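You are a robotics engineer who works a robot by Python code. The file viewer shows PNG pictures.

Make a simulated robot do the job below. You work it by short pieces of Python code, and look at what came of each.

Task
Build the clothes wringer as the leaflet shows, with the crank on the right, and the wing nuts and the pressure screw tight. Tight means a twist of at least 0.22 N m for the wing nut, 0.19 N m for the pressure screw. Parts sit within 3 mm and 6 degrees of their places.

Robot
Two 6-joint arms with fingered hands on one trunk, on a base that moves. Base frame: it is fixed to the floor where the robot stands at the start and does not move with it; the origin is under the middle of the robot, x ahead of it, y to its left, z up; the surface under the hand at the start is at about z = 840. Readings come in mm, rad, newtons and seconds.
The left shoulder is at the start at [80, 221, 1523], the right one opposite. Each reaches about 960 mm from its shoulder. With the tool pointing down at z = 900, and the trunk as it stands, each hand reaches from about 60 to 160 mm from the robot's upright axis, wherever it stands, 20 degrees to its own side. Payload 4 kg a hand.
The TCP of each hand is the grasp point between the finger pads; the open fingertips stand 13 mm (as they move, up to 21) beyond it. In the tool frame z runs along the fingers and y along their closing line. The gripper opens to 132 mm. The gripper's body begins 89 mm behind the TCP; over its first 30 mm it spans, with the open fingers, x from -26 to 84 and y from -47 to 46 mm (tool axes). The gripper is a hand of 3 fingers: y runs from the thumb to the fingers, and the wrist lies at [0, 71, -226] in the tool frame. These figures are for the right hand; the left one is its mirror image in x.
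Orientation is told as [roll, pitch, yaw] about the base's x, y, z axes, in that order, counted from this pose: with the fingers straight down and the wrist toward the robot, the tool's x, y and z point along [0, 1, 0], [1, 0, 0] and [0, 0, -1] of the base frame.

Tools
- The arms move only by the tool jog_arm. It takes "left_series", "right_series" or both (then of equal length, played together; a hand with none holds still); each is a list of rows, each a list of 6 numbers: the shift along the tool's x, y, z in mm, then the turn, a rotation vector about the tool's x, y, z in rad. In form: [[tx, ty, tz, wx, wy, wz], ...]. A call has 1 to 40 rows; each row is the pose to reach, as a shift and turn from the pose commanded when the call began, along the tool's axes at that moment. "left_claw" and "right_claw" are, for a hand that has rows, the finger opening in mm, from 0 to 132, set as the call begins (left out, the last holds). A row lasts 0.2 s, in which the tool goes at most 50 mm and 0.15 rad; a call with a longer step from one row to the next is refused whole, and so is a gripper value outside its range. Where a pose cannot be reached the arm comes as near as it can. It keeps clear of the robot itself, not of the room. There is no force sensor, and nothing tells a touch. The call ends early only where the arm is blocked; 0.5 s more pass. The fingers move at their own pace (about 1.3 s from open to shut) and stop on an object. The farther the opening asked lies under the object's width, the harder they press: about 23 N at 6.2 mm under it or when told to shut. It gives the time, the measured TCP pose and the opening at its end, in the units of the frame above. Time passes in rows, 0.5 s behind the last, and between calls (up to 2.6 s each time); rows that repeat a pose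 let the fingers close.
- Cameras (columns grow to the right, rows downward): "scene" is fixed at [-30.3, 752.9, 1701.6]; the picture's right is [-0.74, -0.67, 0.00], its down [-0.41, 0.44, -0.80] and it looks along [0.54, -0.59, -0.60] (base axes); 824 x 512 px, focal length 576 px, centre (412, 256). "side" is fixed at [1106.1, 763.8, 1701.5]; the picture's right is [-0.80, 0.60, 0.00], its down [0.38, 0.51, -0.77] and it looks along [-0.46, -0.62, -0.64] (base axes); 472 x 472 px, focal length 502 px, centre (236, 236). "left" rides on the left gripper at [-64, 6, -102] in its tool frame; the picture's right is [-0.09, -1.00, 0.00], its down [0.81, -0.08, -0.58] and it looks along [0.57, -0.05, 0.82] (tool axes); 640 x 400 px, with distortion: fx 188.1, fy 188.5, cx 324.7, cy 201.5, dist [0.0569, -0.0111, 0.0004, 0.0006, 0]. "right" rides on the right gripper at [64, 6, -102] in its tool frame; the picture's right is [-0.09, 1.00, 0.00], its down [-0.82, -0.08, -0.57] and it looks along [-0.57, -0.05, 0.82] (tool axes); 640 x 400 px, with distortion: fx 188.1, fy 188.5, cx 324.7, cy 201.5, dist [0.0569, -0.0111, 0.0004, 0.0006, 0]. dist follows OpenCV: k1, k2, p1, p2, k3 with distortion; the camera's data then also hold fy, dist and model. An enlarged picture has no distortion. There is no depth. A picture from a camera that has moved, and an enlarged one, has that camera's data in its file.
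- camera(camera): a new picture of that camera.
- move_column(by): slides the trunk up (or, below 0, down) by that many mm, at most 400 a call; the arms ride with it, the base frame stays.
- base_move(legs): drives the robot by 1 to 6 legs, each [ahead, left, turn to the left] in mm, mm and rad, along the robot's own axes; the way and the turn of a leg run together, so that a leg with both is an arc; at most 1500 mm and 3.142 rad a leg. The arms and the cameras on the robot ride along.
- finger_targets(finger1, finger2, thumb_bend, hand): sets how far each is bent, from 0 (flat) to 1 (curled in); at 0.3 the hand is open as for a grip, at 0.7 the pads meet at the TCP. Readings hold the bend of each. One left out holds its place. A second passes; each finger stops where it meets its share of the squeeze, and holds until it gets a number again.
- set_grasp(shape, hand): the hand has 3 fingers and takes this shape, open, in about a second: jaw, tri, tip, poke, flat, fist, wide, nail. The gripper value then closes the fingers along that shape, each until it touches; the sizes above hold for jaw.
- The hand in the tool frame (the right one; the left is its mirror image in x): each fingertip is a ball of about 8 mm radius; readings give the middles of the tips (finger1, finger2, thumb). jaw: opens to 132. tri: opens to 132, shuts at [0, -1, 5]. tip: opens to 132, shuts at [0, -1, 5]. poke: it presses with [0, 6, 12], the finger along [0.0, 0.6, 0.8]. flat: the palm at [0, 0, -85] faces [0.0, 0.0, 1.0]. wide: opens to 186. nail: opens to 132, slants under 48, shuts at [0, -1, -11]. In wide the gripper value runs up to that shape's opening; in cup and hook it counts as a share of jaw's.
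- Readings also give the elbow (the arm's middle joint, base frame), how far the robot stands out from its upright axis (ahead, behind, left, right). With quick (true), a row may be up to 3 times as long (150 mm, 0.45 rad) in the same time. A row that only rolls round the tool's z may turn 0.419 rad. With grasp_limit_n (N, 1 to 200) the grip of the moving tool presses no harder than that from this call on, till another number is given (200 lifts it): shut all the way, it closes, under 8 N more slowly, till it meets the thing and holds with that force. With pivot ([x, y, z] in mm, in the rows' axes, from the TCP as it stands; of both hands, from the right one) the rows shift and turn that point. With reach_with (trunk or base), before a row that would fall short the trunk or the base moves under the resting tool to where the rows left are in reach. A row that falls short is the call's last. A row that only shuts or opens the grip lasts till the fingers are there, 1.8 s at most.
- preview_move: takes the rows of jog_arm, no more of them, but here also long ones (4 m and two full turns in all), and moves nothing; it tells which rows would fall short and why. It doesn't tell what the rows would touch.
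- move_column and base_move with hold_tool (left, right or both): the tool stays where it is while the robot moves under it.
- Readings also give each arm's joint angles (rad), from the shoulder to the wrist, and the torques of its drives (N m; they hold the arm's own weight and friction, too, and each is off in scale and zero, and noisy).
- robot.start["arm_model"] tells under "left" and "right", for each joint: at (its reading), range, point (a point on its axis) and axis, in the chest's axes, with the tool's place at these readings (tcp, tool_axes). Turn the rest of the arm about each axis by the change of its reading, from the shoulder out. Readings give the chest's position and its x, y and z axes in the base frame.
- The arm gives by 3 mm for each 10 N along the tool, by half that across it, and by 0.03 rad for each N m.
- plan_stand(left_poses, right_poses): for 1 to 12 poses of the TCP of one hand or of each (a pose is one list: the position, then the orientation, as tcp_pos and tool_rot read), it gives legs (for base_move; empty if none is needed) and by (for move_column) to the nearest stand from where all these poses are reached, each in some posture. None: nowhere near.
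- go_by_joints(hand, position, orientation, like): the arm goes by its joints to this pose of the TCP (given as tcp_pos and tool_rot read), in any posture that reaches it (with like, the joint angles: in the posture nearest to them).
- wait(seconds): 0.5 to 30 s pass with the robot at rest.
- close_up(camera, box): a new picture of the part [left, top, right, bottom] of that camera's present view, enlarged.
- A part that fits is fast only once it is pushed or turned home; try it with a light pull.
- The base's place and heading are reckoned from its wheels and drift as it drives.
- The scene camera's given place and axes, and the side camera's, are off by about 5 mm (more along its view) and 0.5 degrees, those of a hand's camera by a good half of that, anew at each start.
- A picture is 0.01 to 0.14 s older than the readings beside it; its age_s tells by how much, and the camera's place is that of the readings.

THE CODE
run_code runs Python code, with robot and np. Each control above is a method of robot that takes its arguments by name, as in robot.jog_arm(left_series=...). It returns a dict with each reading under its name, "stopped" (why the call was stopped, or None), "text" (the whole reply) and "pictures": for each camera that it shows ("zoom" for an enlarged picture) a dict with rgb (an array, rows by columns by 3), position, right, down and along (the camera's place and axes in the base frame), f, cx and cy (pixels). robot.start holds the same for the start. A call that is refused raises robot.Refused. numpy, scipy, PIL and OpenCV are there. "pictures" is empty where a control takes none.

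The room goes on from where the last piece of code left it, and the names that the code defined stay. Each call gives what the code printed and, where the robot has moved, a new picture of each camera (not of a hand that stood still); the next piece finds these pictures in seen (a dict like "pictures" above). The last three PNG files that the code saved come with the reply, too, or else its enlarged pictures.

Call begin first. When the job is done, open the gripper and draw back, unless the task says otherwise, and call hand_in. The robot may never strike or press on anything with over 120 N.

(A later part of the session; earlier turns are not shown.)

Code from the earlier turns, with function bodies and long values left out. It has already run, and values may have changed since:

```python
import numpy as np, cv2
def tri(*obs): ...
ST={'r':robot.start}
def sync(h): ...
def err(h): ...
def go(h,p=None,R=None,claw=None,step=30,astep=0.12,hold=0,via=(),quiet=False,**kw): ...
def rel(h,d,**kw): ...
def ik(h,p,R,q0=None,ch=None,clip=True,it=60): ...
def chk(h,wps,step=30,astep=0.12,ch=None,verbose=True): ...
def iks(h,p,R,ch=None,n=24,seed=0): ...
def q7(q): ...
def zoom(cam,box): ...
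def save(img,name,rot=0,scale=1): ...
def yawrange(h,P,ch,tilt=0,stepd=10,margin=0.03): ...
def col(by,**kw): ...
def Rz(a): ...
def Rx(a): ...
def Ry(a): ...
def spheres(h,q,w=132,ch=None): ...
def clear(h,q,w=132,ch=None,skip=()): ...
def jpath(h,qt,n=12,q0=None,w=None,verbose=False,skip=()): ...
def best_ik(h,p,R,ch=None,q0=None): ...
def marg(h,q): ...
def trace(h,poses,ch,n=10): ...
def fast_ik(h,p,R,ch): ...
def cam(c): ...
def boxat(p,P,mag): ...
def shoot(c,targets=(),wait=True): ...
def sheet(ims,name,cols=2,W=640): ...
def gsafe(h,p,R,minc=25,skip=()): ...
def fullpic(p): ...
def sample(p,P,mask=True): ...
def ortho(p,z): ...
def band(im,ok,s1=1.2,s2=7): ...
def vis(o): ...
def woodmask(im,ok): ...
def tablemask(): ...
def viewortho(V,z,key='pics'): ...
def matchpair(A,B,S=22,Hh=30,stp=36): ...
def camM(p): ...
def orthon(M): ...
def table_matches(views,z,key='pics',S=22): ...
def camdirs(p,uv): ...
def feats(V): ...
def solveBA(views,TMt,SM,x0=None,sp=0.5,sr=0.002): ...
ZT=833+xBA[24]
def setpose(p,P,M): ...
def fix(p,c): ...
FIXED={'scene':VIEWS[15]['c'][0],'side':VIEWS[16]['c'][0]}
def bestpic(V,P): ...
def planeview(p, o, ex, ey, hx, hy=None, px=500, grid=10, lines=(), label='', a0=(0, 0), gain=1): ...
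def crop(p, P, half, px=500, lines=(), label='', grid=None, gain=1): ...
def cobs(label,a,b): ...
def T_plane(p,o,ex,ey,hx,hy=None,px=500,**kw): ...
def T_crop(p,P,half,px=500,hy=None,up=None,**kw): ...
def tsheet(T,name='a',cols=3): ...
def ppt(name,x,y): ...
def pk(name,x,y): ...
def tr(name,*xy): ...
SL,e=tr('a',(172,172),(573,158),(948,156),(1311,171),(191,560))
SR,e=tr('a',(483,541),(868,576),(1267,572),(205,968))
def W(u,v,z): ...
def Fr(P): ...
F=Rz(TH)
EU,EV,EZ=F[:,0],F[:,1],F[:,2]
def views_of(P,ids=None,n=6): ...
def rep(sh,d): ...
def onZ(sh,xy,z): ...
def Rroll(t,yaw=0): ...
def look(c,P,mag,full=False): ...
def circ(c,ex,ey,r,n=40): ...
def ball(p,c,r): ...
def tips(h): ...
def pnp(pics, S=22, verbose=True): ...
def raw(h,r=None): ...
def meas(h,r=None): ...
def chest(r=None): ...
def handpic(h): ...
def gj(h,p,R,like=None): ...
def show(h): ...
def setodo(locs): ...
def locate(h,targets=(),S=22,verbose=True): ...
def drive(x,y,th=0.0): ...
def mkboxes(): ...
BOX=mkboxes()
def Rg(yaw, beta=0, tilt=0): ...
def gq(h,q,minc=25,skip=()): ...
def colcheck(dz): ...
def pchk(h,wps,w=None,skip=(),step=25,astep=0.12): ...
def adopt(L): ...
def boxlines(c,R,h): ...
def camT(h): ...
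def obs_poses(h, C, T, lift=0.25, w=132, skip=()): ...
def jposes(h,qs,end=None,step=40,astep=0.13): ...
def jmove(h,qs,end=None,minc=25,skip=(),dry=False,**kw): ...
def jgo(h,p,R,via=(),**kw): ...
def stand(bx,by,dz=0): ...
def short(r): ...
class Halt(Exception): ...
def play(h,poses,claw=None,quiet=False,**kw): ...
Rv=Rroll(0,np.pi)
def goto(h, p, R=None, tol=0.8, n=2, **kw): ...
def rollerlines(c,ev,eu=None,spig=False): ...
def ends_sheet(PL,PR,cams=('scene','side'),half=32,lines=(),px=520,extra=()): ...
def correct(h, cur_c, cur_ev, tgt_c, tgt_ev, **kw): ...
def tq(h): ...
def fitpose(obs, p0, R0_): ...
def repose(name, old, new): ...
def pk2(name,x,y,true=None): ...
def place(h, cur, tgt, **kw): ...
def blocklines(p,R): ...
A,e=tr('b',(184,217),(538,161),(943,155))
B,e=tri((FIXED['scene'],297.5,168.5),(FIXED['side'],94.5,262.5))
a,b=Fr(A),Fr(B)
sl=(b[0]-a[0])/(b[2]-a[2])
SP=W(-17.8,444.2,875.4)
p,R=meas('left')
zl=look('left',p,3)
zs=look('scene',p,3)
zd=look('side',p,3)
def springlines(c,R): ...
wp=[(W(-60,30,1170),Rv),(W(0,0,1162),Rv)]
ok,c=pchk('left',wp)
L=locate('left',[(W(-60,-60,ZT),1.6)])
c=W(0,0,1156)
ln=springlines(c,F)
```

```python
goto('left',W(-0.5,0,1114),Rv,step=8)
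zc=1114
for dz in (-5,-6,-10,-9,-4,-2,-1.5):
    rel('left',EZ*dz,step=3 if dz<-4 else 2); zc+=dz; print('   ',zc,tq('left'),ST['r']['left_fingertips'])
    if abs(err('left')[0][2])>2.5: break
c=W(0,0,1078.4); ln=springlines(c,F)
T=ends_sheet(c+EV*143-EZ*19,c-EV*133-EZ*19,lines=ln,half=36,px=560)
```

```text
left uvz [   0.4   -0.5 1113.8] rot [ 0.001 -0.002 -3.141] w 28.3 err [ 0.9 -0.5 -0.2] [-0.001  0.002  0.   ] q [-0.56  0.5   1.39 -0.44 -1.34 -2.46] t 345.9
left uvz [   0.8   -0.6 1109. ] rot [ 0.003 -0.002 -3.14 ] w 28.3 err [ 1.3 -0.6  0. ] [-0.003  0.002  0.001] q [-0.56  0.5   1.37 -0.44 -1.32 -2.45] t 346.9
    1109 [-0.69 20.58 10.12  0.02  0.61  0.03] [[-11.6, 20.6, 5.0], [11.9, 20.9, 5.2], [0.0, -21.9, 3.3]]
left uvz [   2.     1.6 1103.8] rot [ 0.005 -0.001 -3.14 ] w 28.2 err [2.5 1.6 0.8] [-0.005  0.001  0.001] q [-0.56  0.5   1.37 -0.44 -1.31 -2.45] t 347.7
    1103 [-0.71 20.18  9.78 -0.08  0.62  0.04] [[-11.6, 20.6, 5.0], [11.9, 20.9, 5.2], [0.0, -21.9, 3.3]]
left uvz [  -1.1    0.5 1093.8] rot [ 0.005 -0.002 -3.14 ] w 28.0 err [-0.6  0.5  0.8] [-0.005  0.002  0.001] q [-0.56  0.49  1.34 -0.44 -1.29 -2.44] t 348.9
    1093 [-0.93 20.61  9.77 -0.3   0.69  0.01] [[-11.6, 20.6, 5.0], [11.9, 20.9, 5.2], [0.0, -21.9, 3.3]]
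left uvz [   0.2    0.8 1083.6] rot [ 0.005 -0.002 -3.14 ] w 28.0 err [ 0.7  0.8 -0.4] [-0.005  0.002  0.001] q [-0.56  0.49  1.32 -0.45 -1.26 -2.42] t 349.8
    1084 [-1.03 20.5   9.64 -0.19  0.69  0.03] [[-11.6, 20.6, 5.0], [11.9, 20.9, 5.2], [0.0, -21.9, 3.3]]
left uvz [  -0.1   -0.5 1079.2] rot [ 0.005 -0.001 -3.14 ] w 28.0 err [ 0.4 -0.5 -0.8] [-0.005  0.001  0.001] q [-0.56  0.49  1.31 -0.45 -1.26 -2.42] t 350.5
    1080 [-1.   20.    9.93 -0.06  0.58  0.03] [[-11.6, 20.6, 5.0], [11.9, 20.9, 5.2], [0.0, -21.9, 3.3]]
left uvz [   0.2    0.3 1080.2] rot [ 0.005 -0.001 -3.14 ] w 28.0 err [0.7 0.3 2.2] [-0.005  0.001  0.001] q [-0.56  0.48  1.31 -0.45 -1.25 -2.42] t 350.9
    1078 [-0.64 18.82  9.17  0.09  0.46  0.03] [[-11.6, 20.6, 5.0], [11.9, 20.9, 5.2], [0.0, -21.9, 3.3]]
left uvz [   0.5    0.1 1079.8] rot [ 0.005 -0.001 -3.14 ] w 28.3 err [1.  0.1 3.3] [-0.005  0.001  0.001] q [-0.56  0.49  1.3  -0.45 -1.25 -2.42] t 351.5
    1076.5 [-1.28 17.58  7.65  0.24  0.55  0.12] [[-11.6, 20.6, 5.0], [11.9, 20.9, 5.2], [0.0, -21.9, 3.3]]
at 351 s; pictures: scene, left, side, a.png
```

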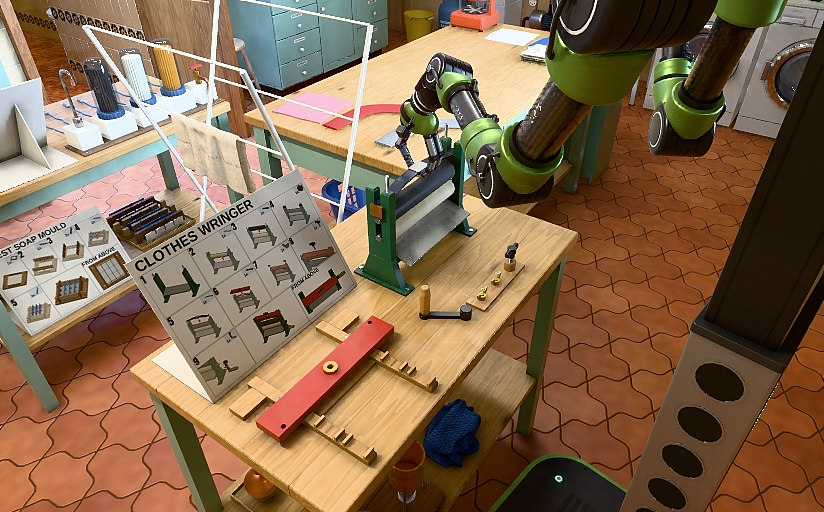

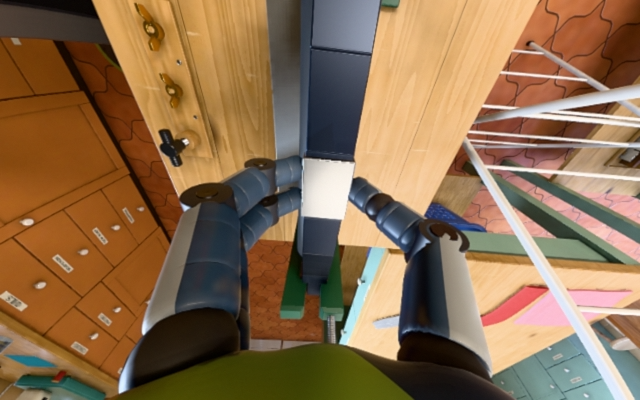

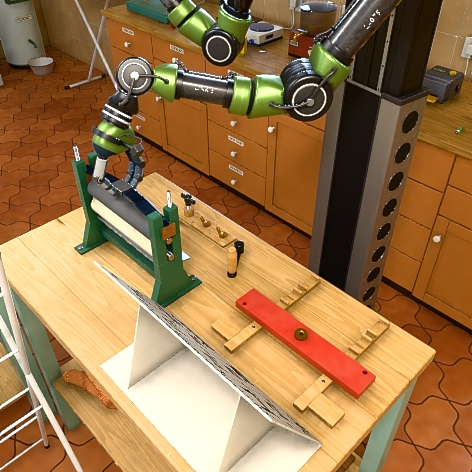

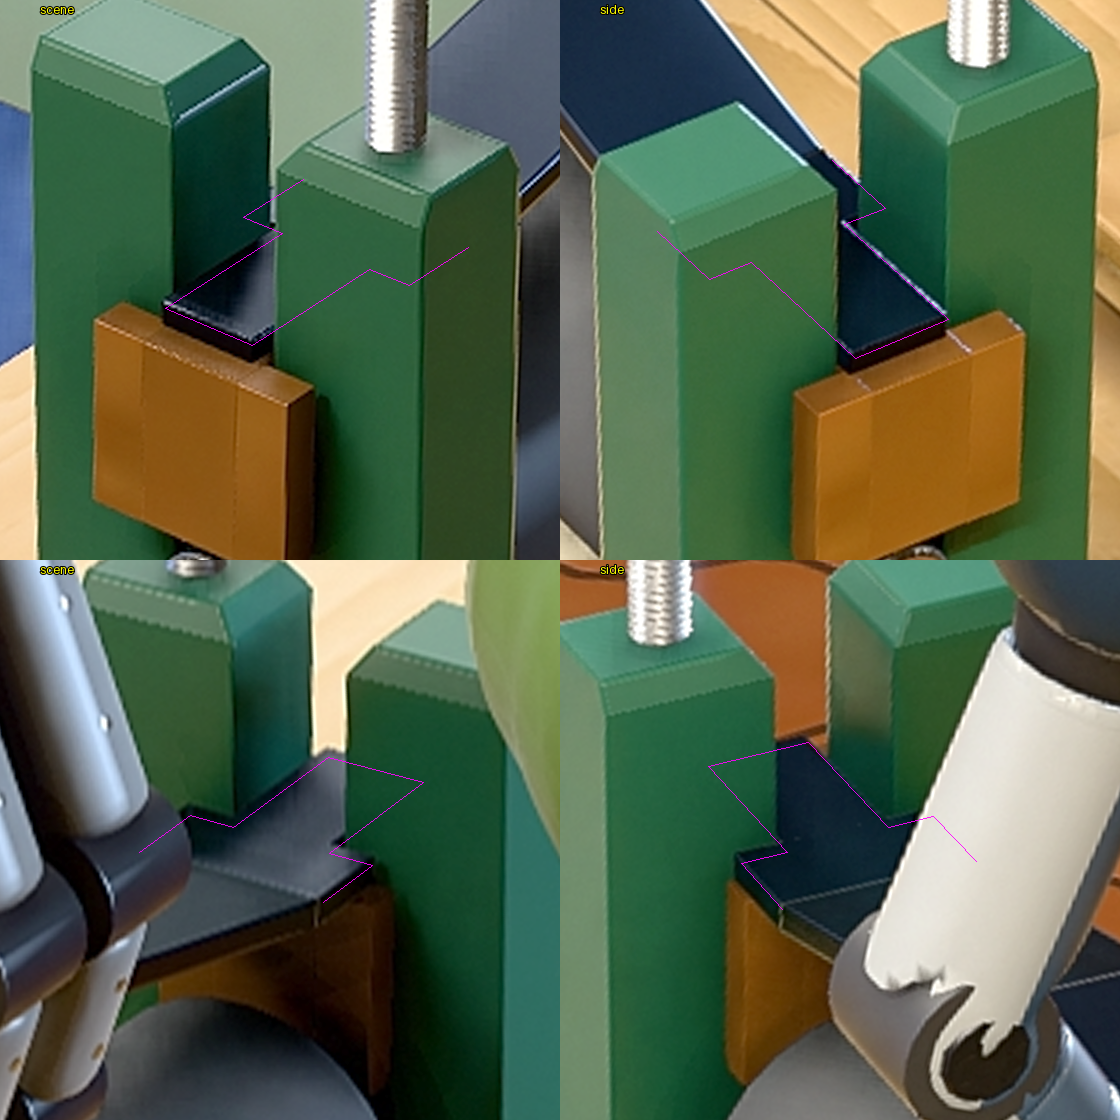

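```python
rel('left',EZ*2,step=2)
go('left',claw=46,hold=3)
rel('left',EZ*40,step=10)
BOX['spring']=(W(0,0,1068),F,np.array([15,135,12.]))
wp=[(W(0,0,1170),Rv),(W(-106,167,1170),Rv)]
print(pchk('left',wp)); go('left',*wp[1],via=wp[:1],step=35)
drive(35,170)
goto('left',W(-110,444,1000),Rv,step=30,claw=72)
L=locate('left',[(W(-130,60,ZT),3)]); setodo([L])
BP=W(-102.8,444.4,870.6)
print(pchk('left',[(BP+EZ*40,Rv),(BP-EZ*4,Rv)],skip=('parts','table')))
sync('left'); goto('left',BP+EZ*30+EU*0.5,Rv,step=15)
def barlines(c,R):
    return boxlines(c+R@[0,0,-8.5],R,[28.7,164.6,8.5])+[circ(c+R@[-s*20,s*144.8,0],R[:,0],R[:,1],4.8) for s in(1,-1)]+[circ(c+R@[0,0,8.2],R[:,0],R[:,1],14)]
p,R=meas('left'); zl=look('left',BP,2); zs=look('scene',BP,3); zd=look('side',BP,3); ln=barlines(BP,F)
tsheet([T_crop(q,BP+EZ*10,70 if q is zl else 170,530,lines=ln+[ball(q,t,8) for t in tips('left')]) for q in (zl,zs,zd)],'a',3)
```

```text
left uvz [   0.5    0.2 1080.1] rot [ 0.003 -0.002 -3.14 ] w 28.3 err [1.  0.2 1.6] [-0.003  0.002  0.001] q [-0.56  0.49  1.31 -0.45 -1.25 -2.42] t 352.0
left uvz [   0.4    0.6 1080.3] rot [ 0.005 -0.001 -3.14 ] w 46.4 err [0.9 0.6 1.8] [-0.005  0.001  0.001] q [-0.56  0.49  1.31 -0.45 -1.25 -2.42] t 353.7
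left uvz [   1.1   -0.5 1119.4] rot [ 0.005 -0.001 -3.14 ] w 46.4 err [ 1.6 -0.5  0.9] [-0.005  0.001  0.001] q [-0.56  0.51  1.4  -0.44 -1.35 -2.46] t 355.0
pchk left ik 0.0 margin 0.27 clear (39, 'finger', 'studL') q [-0.39  0.11  2.13 -0.33 -1.61 -2.73]
(np.True_, 39)
left uvz [-105.2  168.6 1171.5] rot [0.006 0.004 3.141] w 46.5 err [0.8 1.6 1.5] [-0.006 -0.004 -0.001] q [-0.39  0.11  2.14 -0.33 -1.62 -2.73] t 357.2
base [33.1, 173.4, -0.026] None
left uvz [-109.2  443.8 1000.3] rot [ 0.002  0.    -3.138] w 70.9 err [ 0.8 -0.2  0.3] [-0.002 -0.     0.003] q [-0.22  0.1   1.63 -0.26 -1.08 -2.74] t 362.9
pnp n 128 med 0.04 sd [0.23 0.17 0.28 0.09 0.19 0.06]
left true-believed TCP [0.19 0.86 0.7 ] rot [ 0.    -0.     0.001]
ODO 0.0185 [ 4.12 -0.86  0.  ] resid [array([0. , 0. , 0.7])]
pchk left ik 0.0 margin 0.28 clear (89, 'finger', 'leaflet') q [-0.21  0.19  1.11 -0.36 -0.66 -2.58]
(np.True_, 89)
left uvz [-103.   444.6  901. ] rot [-0.001 -0.004 -3.139] w 70.9 err [-0.7  0.2  0.4] [0.001 0.004 0.003] q [-0.22  0.15  1.28 -0.32 -0.78 -2.63] t 366.0
at 366 s; pictures: scene, right, left, side, a.png
```

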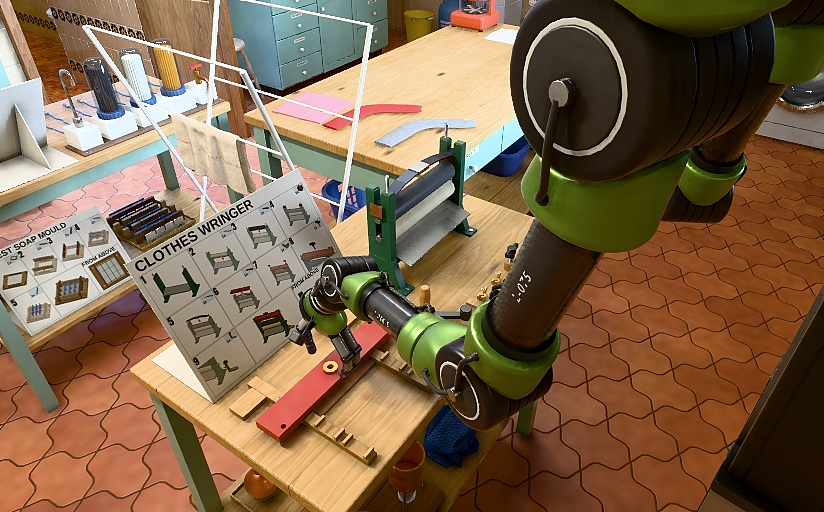

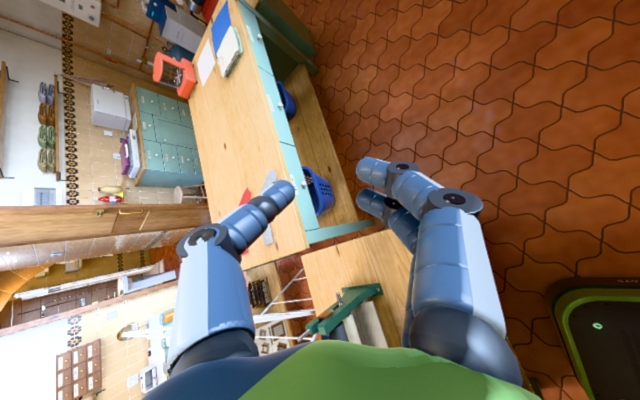

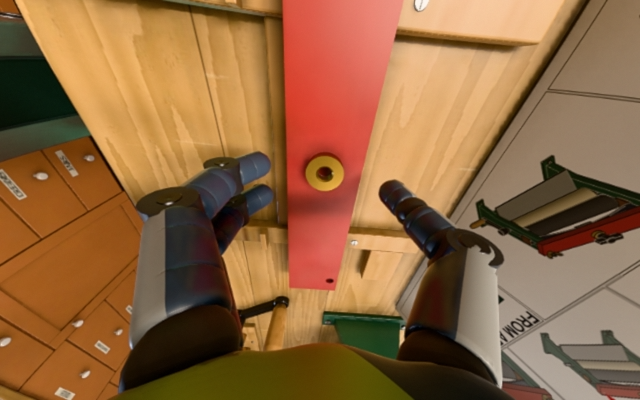

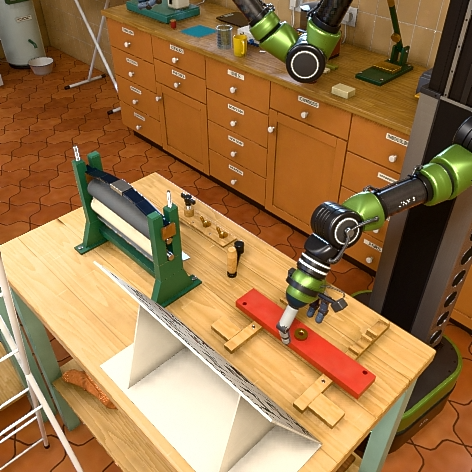

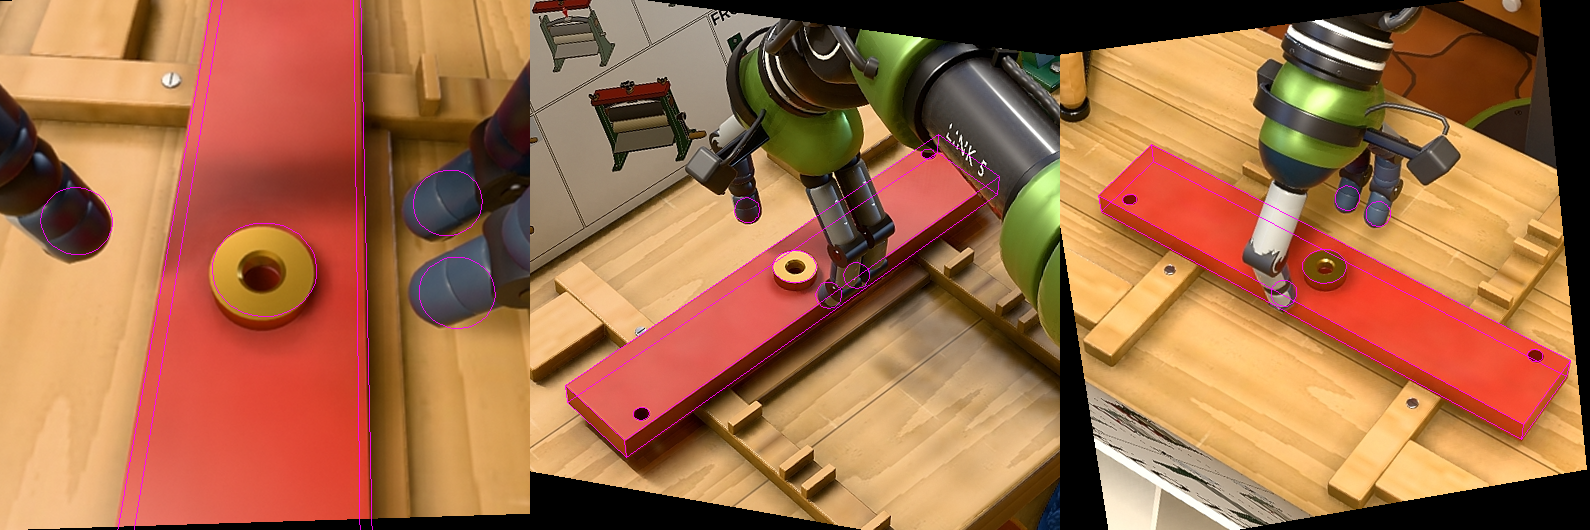

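```python
sync('left'); goto('left',W(-102.6,444.4,866.5),Rv,step=8,tol=0.7)
go('left',claw=0,hold=4,grasp_limit_n=200); print(ST['r']['left_fingertips'],tq('left'))
rel('left',EZ*30,step=5,hold=1); print(ST['r']['left_fingertips'],tq('left'))
p,R=meas('left'); zl=look('left',p,2); zs=look('scene',p,3); zd=look('side',p,3); ln=barlines(p+EZ*4,F)
tsheet([T_crop(q,p,70 if q is zl else 170,530,lines=ln) for q in (zl,zs,zd)],'a',3)
```

```text
left uvz [-101.9  444.2  867.8] rot [ 0.004 -0.001 -3.139] w 70.9 err [ 0.7 -0.2  1.3] [-0.004  0.001  0.003] q [-0.22  0.18  1.14 -0.36 -0.68 -2.58] t 368.6
left uvz [-102.   444.2  867.5] rot [ 0.004 -0.005 -3.138] w 52.8 err [ 0.6 -0.2  1. ] [-0.004  0.005  0.004] q [-0.22  0.18  1.14 -0.35 -0.68 -2.58] t 370.8
[[-12.4, 35.0, 5.5], [12.3, 35.2, 4.7], [0.8, -33.1, 4.1]] [-1.33 13.17  8.78  0.25  0.5   0.01]
left uvz [-101.8  443.1  897.3] rot [ 0.006 -0.003 -3.138] w 52.5 err [ 0.8 -1.3  0.8] [-0.006  0.003  0.004] q [-0.22  0.15  1.26 -0.32 -0.77 -2.63] t 372.6
[[-12.4, 35.0, 5.5], [12.3, 35.2, 4.7], [0.8, -33.1, 4.1]] [-1.21 14.51  9.85  0.24  0.51 -0.07]
at 373 s; pictures: scene, left, side, a.png
```

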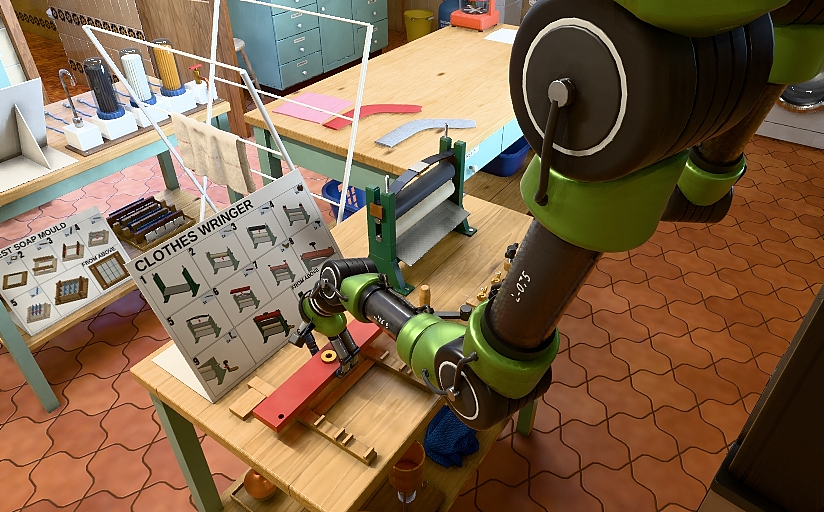

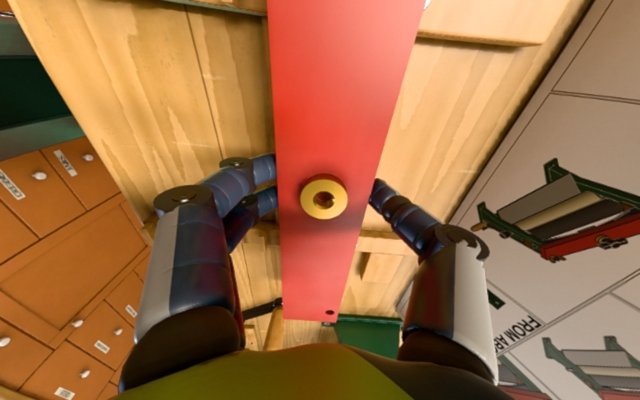

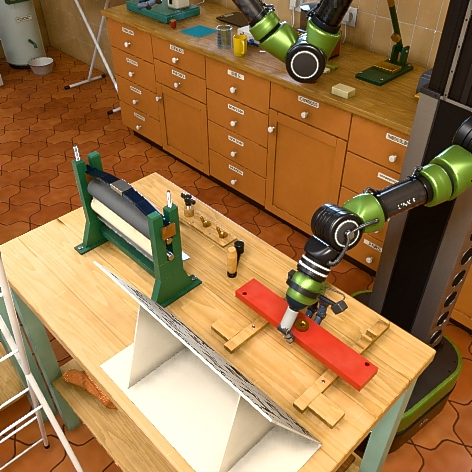

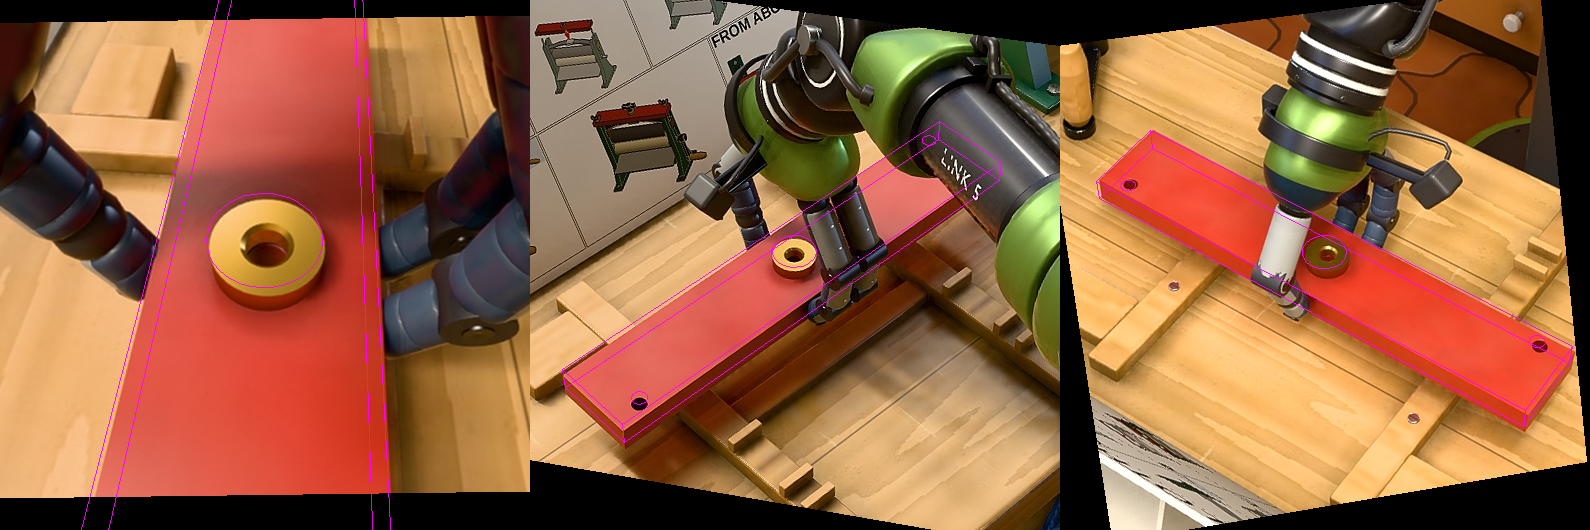

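```python
wp=[(W(-110,444,960),Rv),(W(-180,410,1170),Rv)]
ok,c=pchk('left',wp,skip=('parts',)); assert ok
go('left',*wp[1],via=wp[:1],step=18)
del BOX['parts']; BOX['rack']=(W(-140,444,848),F,np.array([150,166,12.]))
drive(140,-50); show('left'); print(ST['r']['left_fingertips'])
assert 48<ST['r']['left_width']<58
wp=[(W(-60,30,1170),Rv),(W(0,0,1162),Rv)]
ok,c=pchk('left',wp); assert ok
goto('left',*wp[1],via=wp[:1],step=18)
goto('left',W(0,0,1149),Rv,step=6)
c=W(0,0,1152); ln=barlines(c,F)
T=ends_sheet(c+EV*145-EZ*14,c-EV*145-EZ*14,lines=ln,half=45,px=700)
```

```text
pchk left ik 0.0 margin 0.25 clear (65, 'finger', 'table') q [-0.37  0.11  2.13 -0.31 -1.61 -2.75]
left uvz [-178.2  408.4 1170.5] rot [ 0.004 -0.002 -3.139] w 52.6 err [ 1.8 -1.6  0.5] [-0.004  0.002  0.003] q [-0.38  0.11  2.14 -0.32 -1.62 -2.75] t 376.5
base [136.2, -51.3, -0.032] None
left uvz [-100.7  177.8 1170. ] rot [ 0.    -0.004 -3.141] w 52.6 err [0. 0. 0.] [0. 0. 0.] q [-0.37  0.11  2.14 -0.32 -1.62 -2.75] t 379.2
[[-12.4, 35.0, 5.5], [12.3, 35.2, 4.7], [0.5, -34.4, 3.1]]
pchk left ik 0.0 margin 0.28 clear (40, 'finger', 'studL') q [-0.56  0.55  1.44 -0.43 -1.44 -2.51]
left uvz [   0.5    0.2 1160.8] rot [ 0.    -0.003 -3.141] w 52.6 err [ 0.5  0.2 -1.2] [-0.     0.003  0.001] q [-0.56  0.55  1.46 -0.43 -1.45 -2.51] t 383.5
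left uvz [   0.5   -0.8 1149.3] rot [ 0.001  0.007 -3.141] w 52.6 err [ 0.5 -0.8  0.3] [-0.001 -0.007  0.001] q [-0.57  0.53  1.45 -0.44 -1.41 -2.49] t 385.7
at 386 s; pictures: scene, right, left, side, a.png
```

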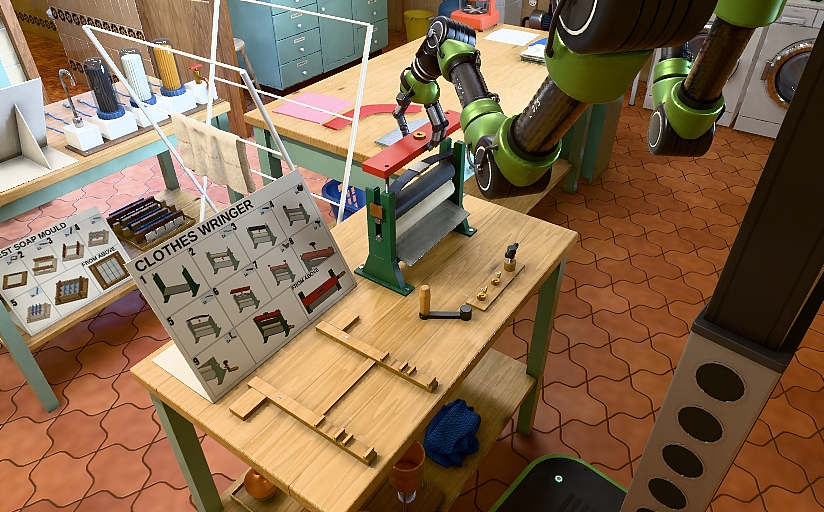

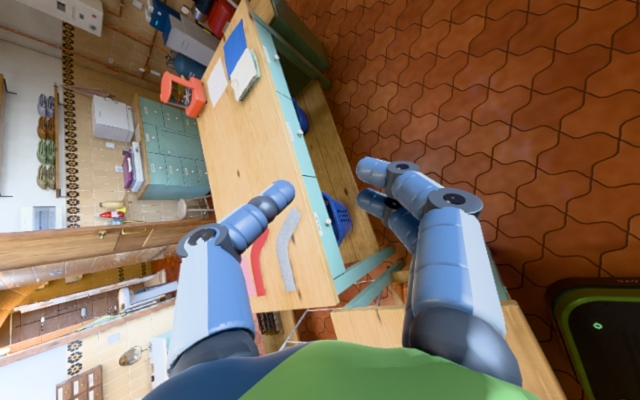

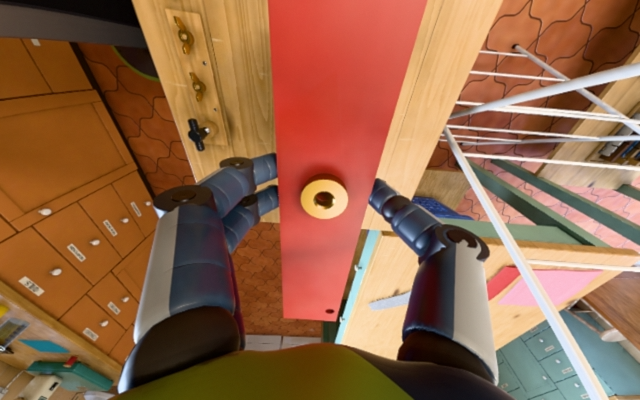

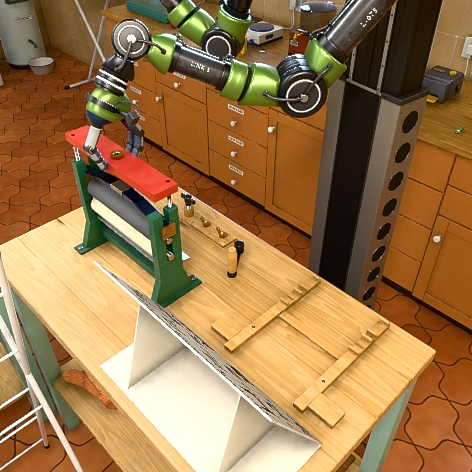

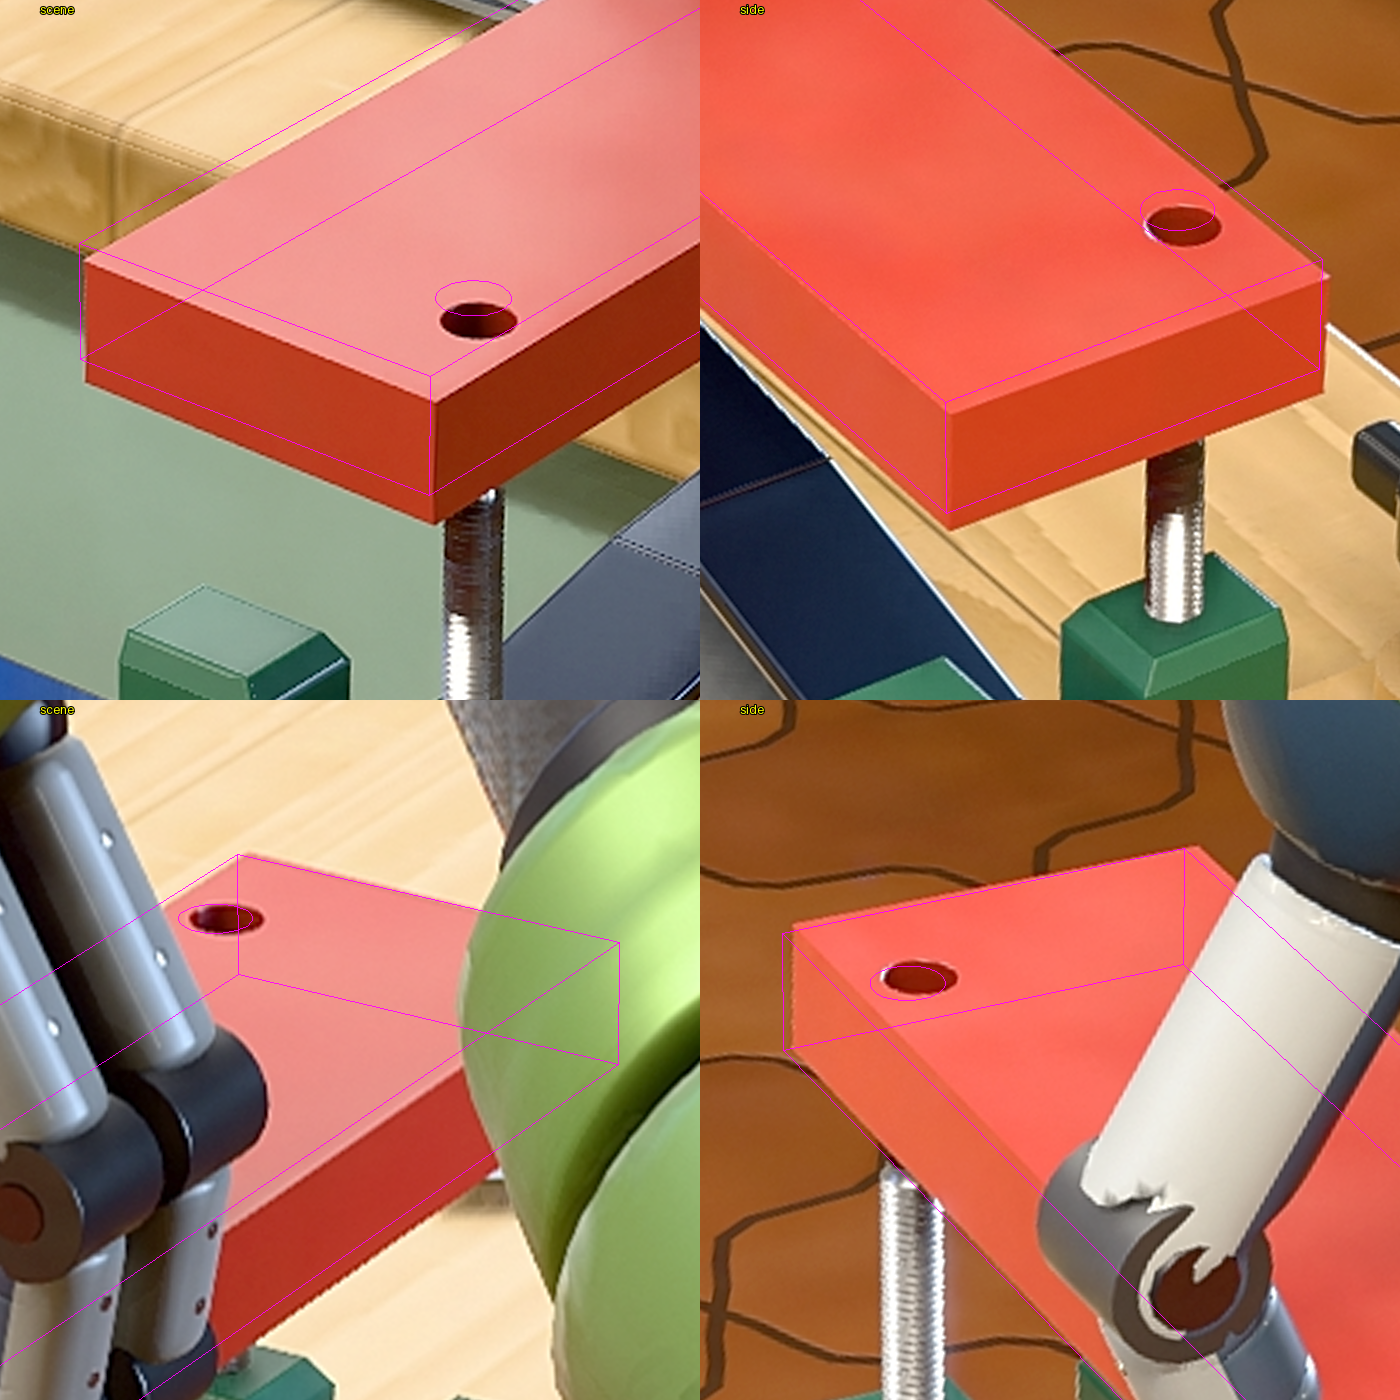

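```python
hl,hr=Fr(SL)*[1,1,0],Fr(SR)*[1,1,0]; print(hl,hr)
obs=[(hl,(478,321)),(hl,(1183,226)),(hr,(226,919)),(hr,(920,977)),((28.7,164.6,0),(85,259)),((28.7,164.6,0),(952,414)),((-28.7,164.6,0),(437,403)),((-28.7,164.6,0),(1329,276)),((28.7,-164.6,0),(249,852)),((28.7,-164.6,0),(793,924)),((-28.7,-164.6,0),(1199,845))]
bp,bR=fitpose([(m,pk('a',*xy)) for m,xy in obs],c,F)
place('left',(bp,bR),(W(0,0,1146.5),F),step=2,hold=2)
c=W(0,0,1146.5); ln=barlines(c,F)
T=ends_sheet(c+EV*145-EZ*14,c-EV*145-EZ*14,lines=ln,half=45,px=700)
```

```text
[-20.019 144.797   0.   ] [  20.019 -144.797    0.   ]
fit uvz [  -1.31    0.05 1150.97] rot vs frame [-0.009 -0.015 -0.002] res [0.2 0.2 0.2 0.  0.2 0.1 0.4 0.3 0.1 0.2 0.4]
shift [ 1.3 -0.1 -4.5] turn [0.009 0.015 0.002]
left uvz [   1.5   -0.8 1142.5] rot [-0.011 -0.008 -3.141] w 52.6 err [ 0.2 -0.8 -2. ] [ 0.002 -0.007 -0.002] q [-0.56  0.54  1.42 -0.44 -1.41 -2.49] t 386.7
at 387 s; pictures: scene, left, side, a.png
```

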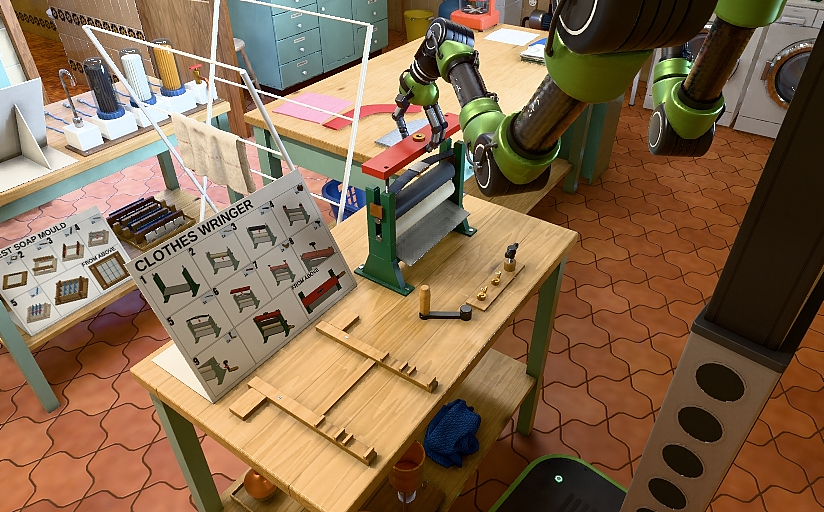

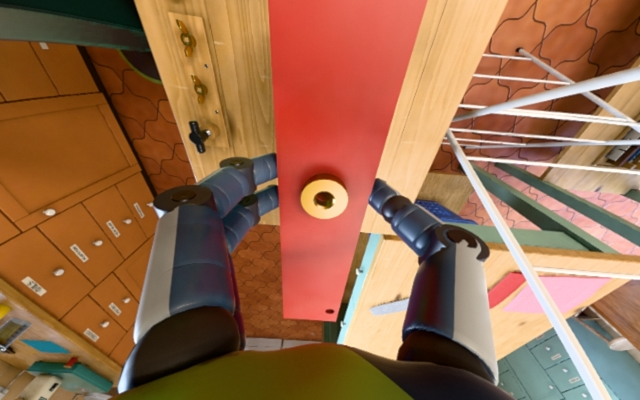

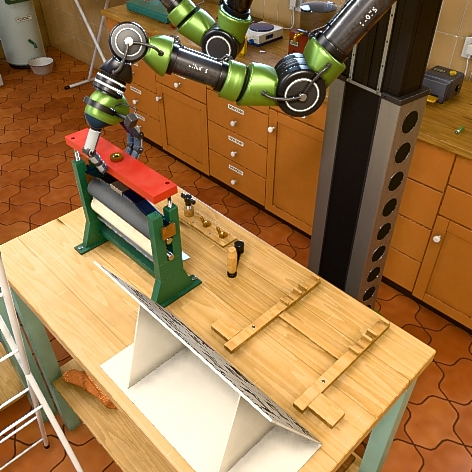

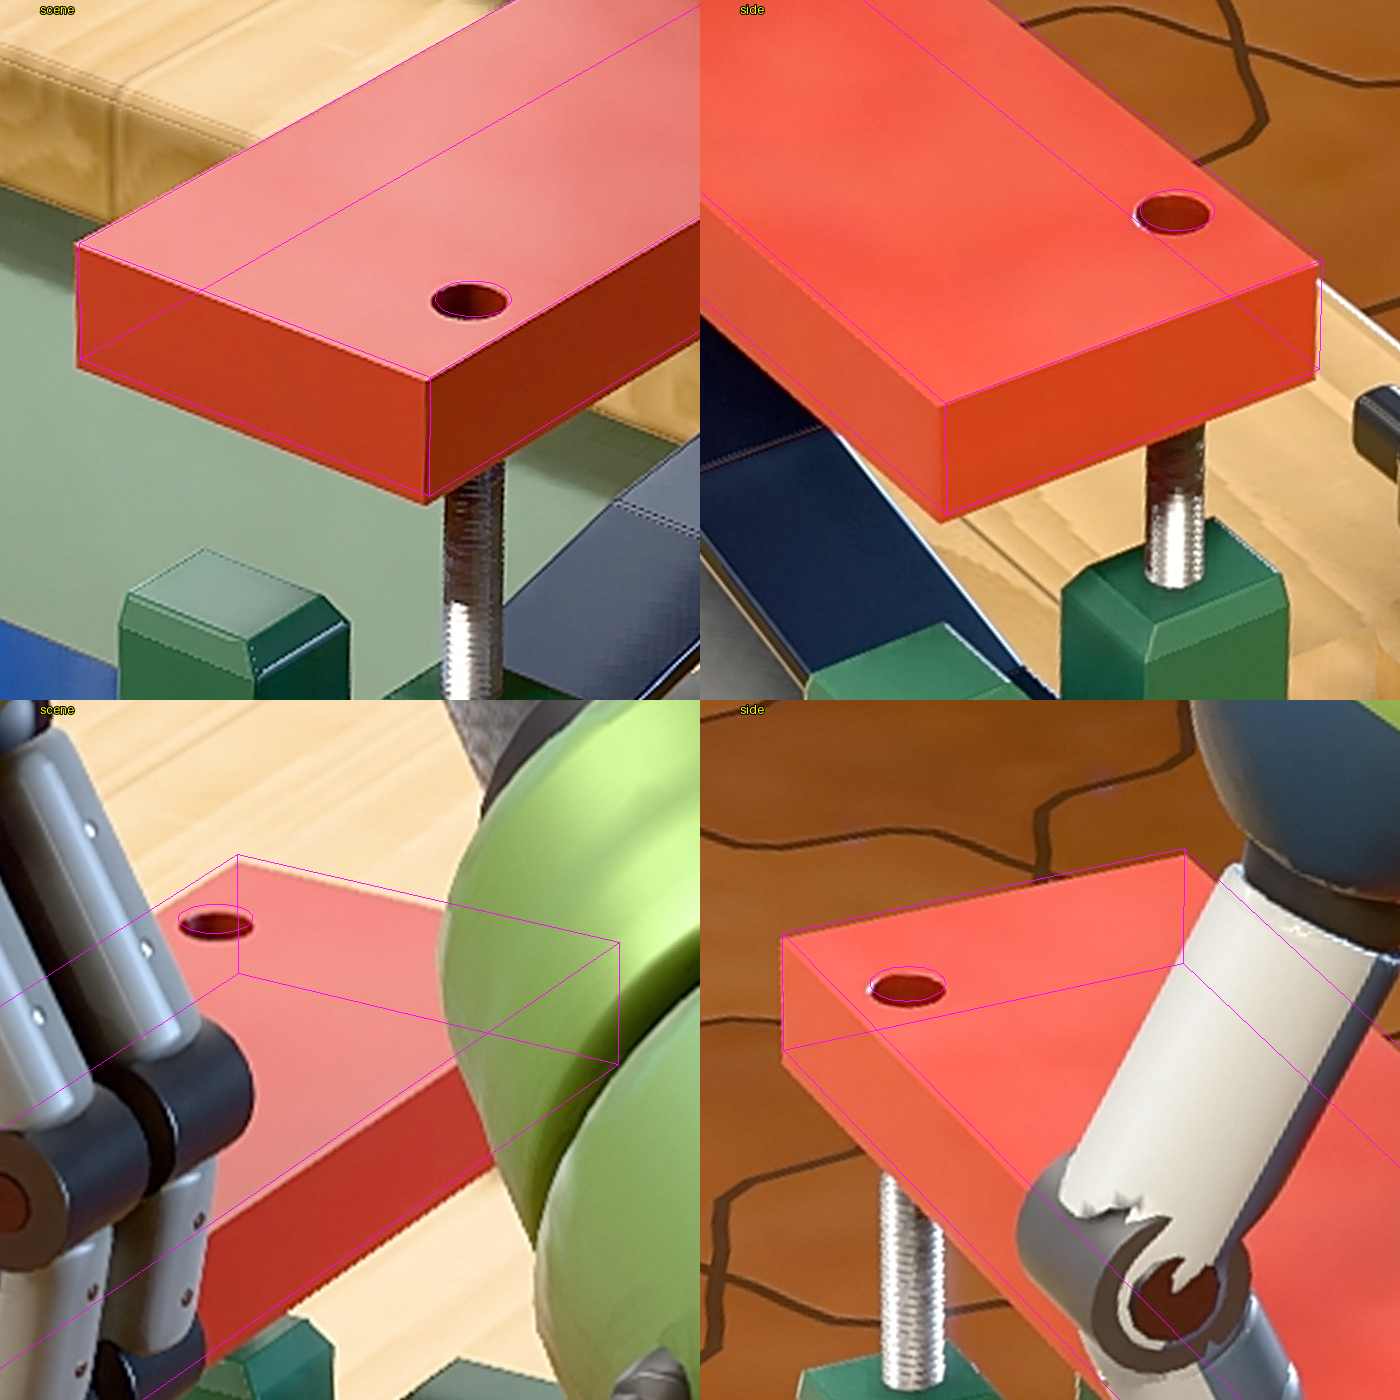

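```python
rel('left',-EU*0.2-EZ*3,step=1.5); zc=1142.8
for dz in (-5,-8,-12,-8,-3,-2):
    rel('left',EZ*dz,step=2.5 if dz<-4 else 1.5); zc+=dz; print('   ',zc,tq('left'),ST['r']['left_fingertips'])
    if abs(err('left')[0][2])>2.5: break
c=W(0,0,1106.3); ln=barlines(c,F)
T=ends_sheet(c+EV*145-EZ*5,c-EV*145-EZ*5,lines=ln,half=45,px=560)
```

```text
left uvz [   2.2   -0.9 1139.9] rot [-0.011 -0.008 -3.141] w 52.6 err [ 1.1 -0.8 -1.6] [ 0.002 -0.007 -0.002] q [-0.56  0.54  1.41 -0.44 -1.41 -2.49] t 387.6
left uvz [   1.3    0.7 1137.1] rot [-0.011 -0.008 -3.141] w 52.6 err [0.2 0.8 0.6] [ 0.002 -0.007 -0.002] q [-0.56  0.53  1.4  -0.44 -1.4  -2.48] t 388.3
    1137.8 [-1.03 20.51  9.65 -0.09  0.57 -0.02] [[-12.4, 35.0, 5.5], [12.3, 35.2, 4.7], [0.5, -34.4, 3.1]]
left uvz [   1.3    0.  1128.5] rot [-0.011 -0.008 -3.141] w 52.6 err [ 0.2  0.1 -0. ] [ 0.002 -0.007 -0.002] q [-0.56  0.53  1.39 -0.44 -1.38 -2.48] t 389.4
    1129.8 [-1.16 20.44  9.66 -0.19  0.62  0.06] [[-12.4, 35.0, 5.5], [12.3, 35.2, 4.7], [0.5, -34.4, 3.1]]
left uvz [   2.2   -0.9 1115.6] rot [-0.011 -0.01  -3.141] w 52.6 err [ 1.1 -0.8 -0.9] [ 0.002 -0.005 -0.002] q [-0.56  0.52  1.36 -0.44 -1.35 -2.46] t 390.8
    1117.8 [-0.68 20.31 10.13 -0.02  0.64 -0.04] [[-12.4, 35.0, 5.5], [12.3, 35.2, 4.7], [0.5, -34.4, 3.1]]
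left uvz [   0.4   -1.9 1109.1] rot [-0.011 -0.008 -3.141] w 52.6 err [-0.7 -1.8  0.6] [ 0.002 -0.007 -0.002] q [-0.57  0.52  1.35 -0.44 -1.33 -2.45] t 392.0
    1109.8 [-0.95 20.23  9.93 -0.13  0.58  0.  ] [[-12.4, 35.0, 5.5], [12.3, 35.2, 4.7], [0.5, -34.4, 3.1]]
left uvz [   0.7   -0.1 1105.2] rot [-0.011 -0.008 -3.141] w 52.7 err [-0.4 -0.1 -0.3] [ 0.002 -0.007 -0.002] q [-0.56  0.52  1.34 -0.44 -1.32 -2.45] t 392.7
    1106.8 [-0.78 20.65  9.26 -0.07  0.59  0.03] [[-12.4, 35.0, 5.5], [12.3, 35.2, 4.7], [-0.2, -34.0, 4.2]]
left uvz [   1.8   -0.7 1103.5] rot [-0.009 -0.008 -3.141] w 52.7 err [ 0.7 -0.7 -0. ] [-0.    -0.007 -0.002] q [-0.56  0.51  1.34 -0.44 -1.32 -2.45] t 393.3
    1104.8 [-1.   19.24  9.47 -0.15  0.54  0.01] [[-12.4, 35.0, 5.5], [12.3, 35.2, 4.7], [-0.2, -34.0, 4.2]]
at 393 s; pictures: scene, left, side, a.png
```

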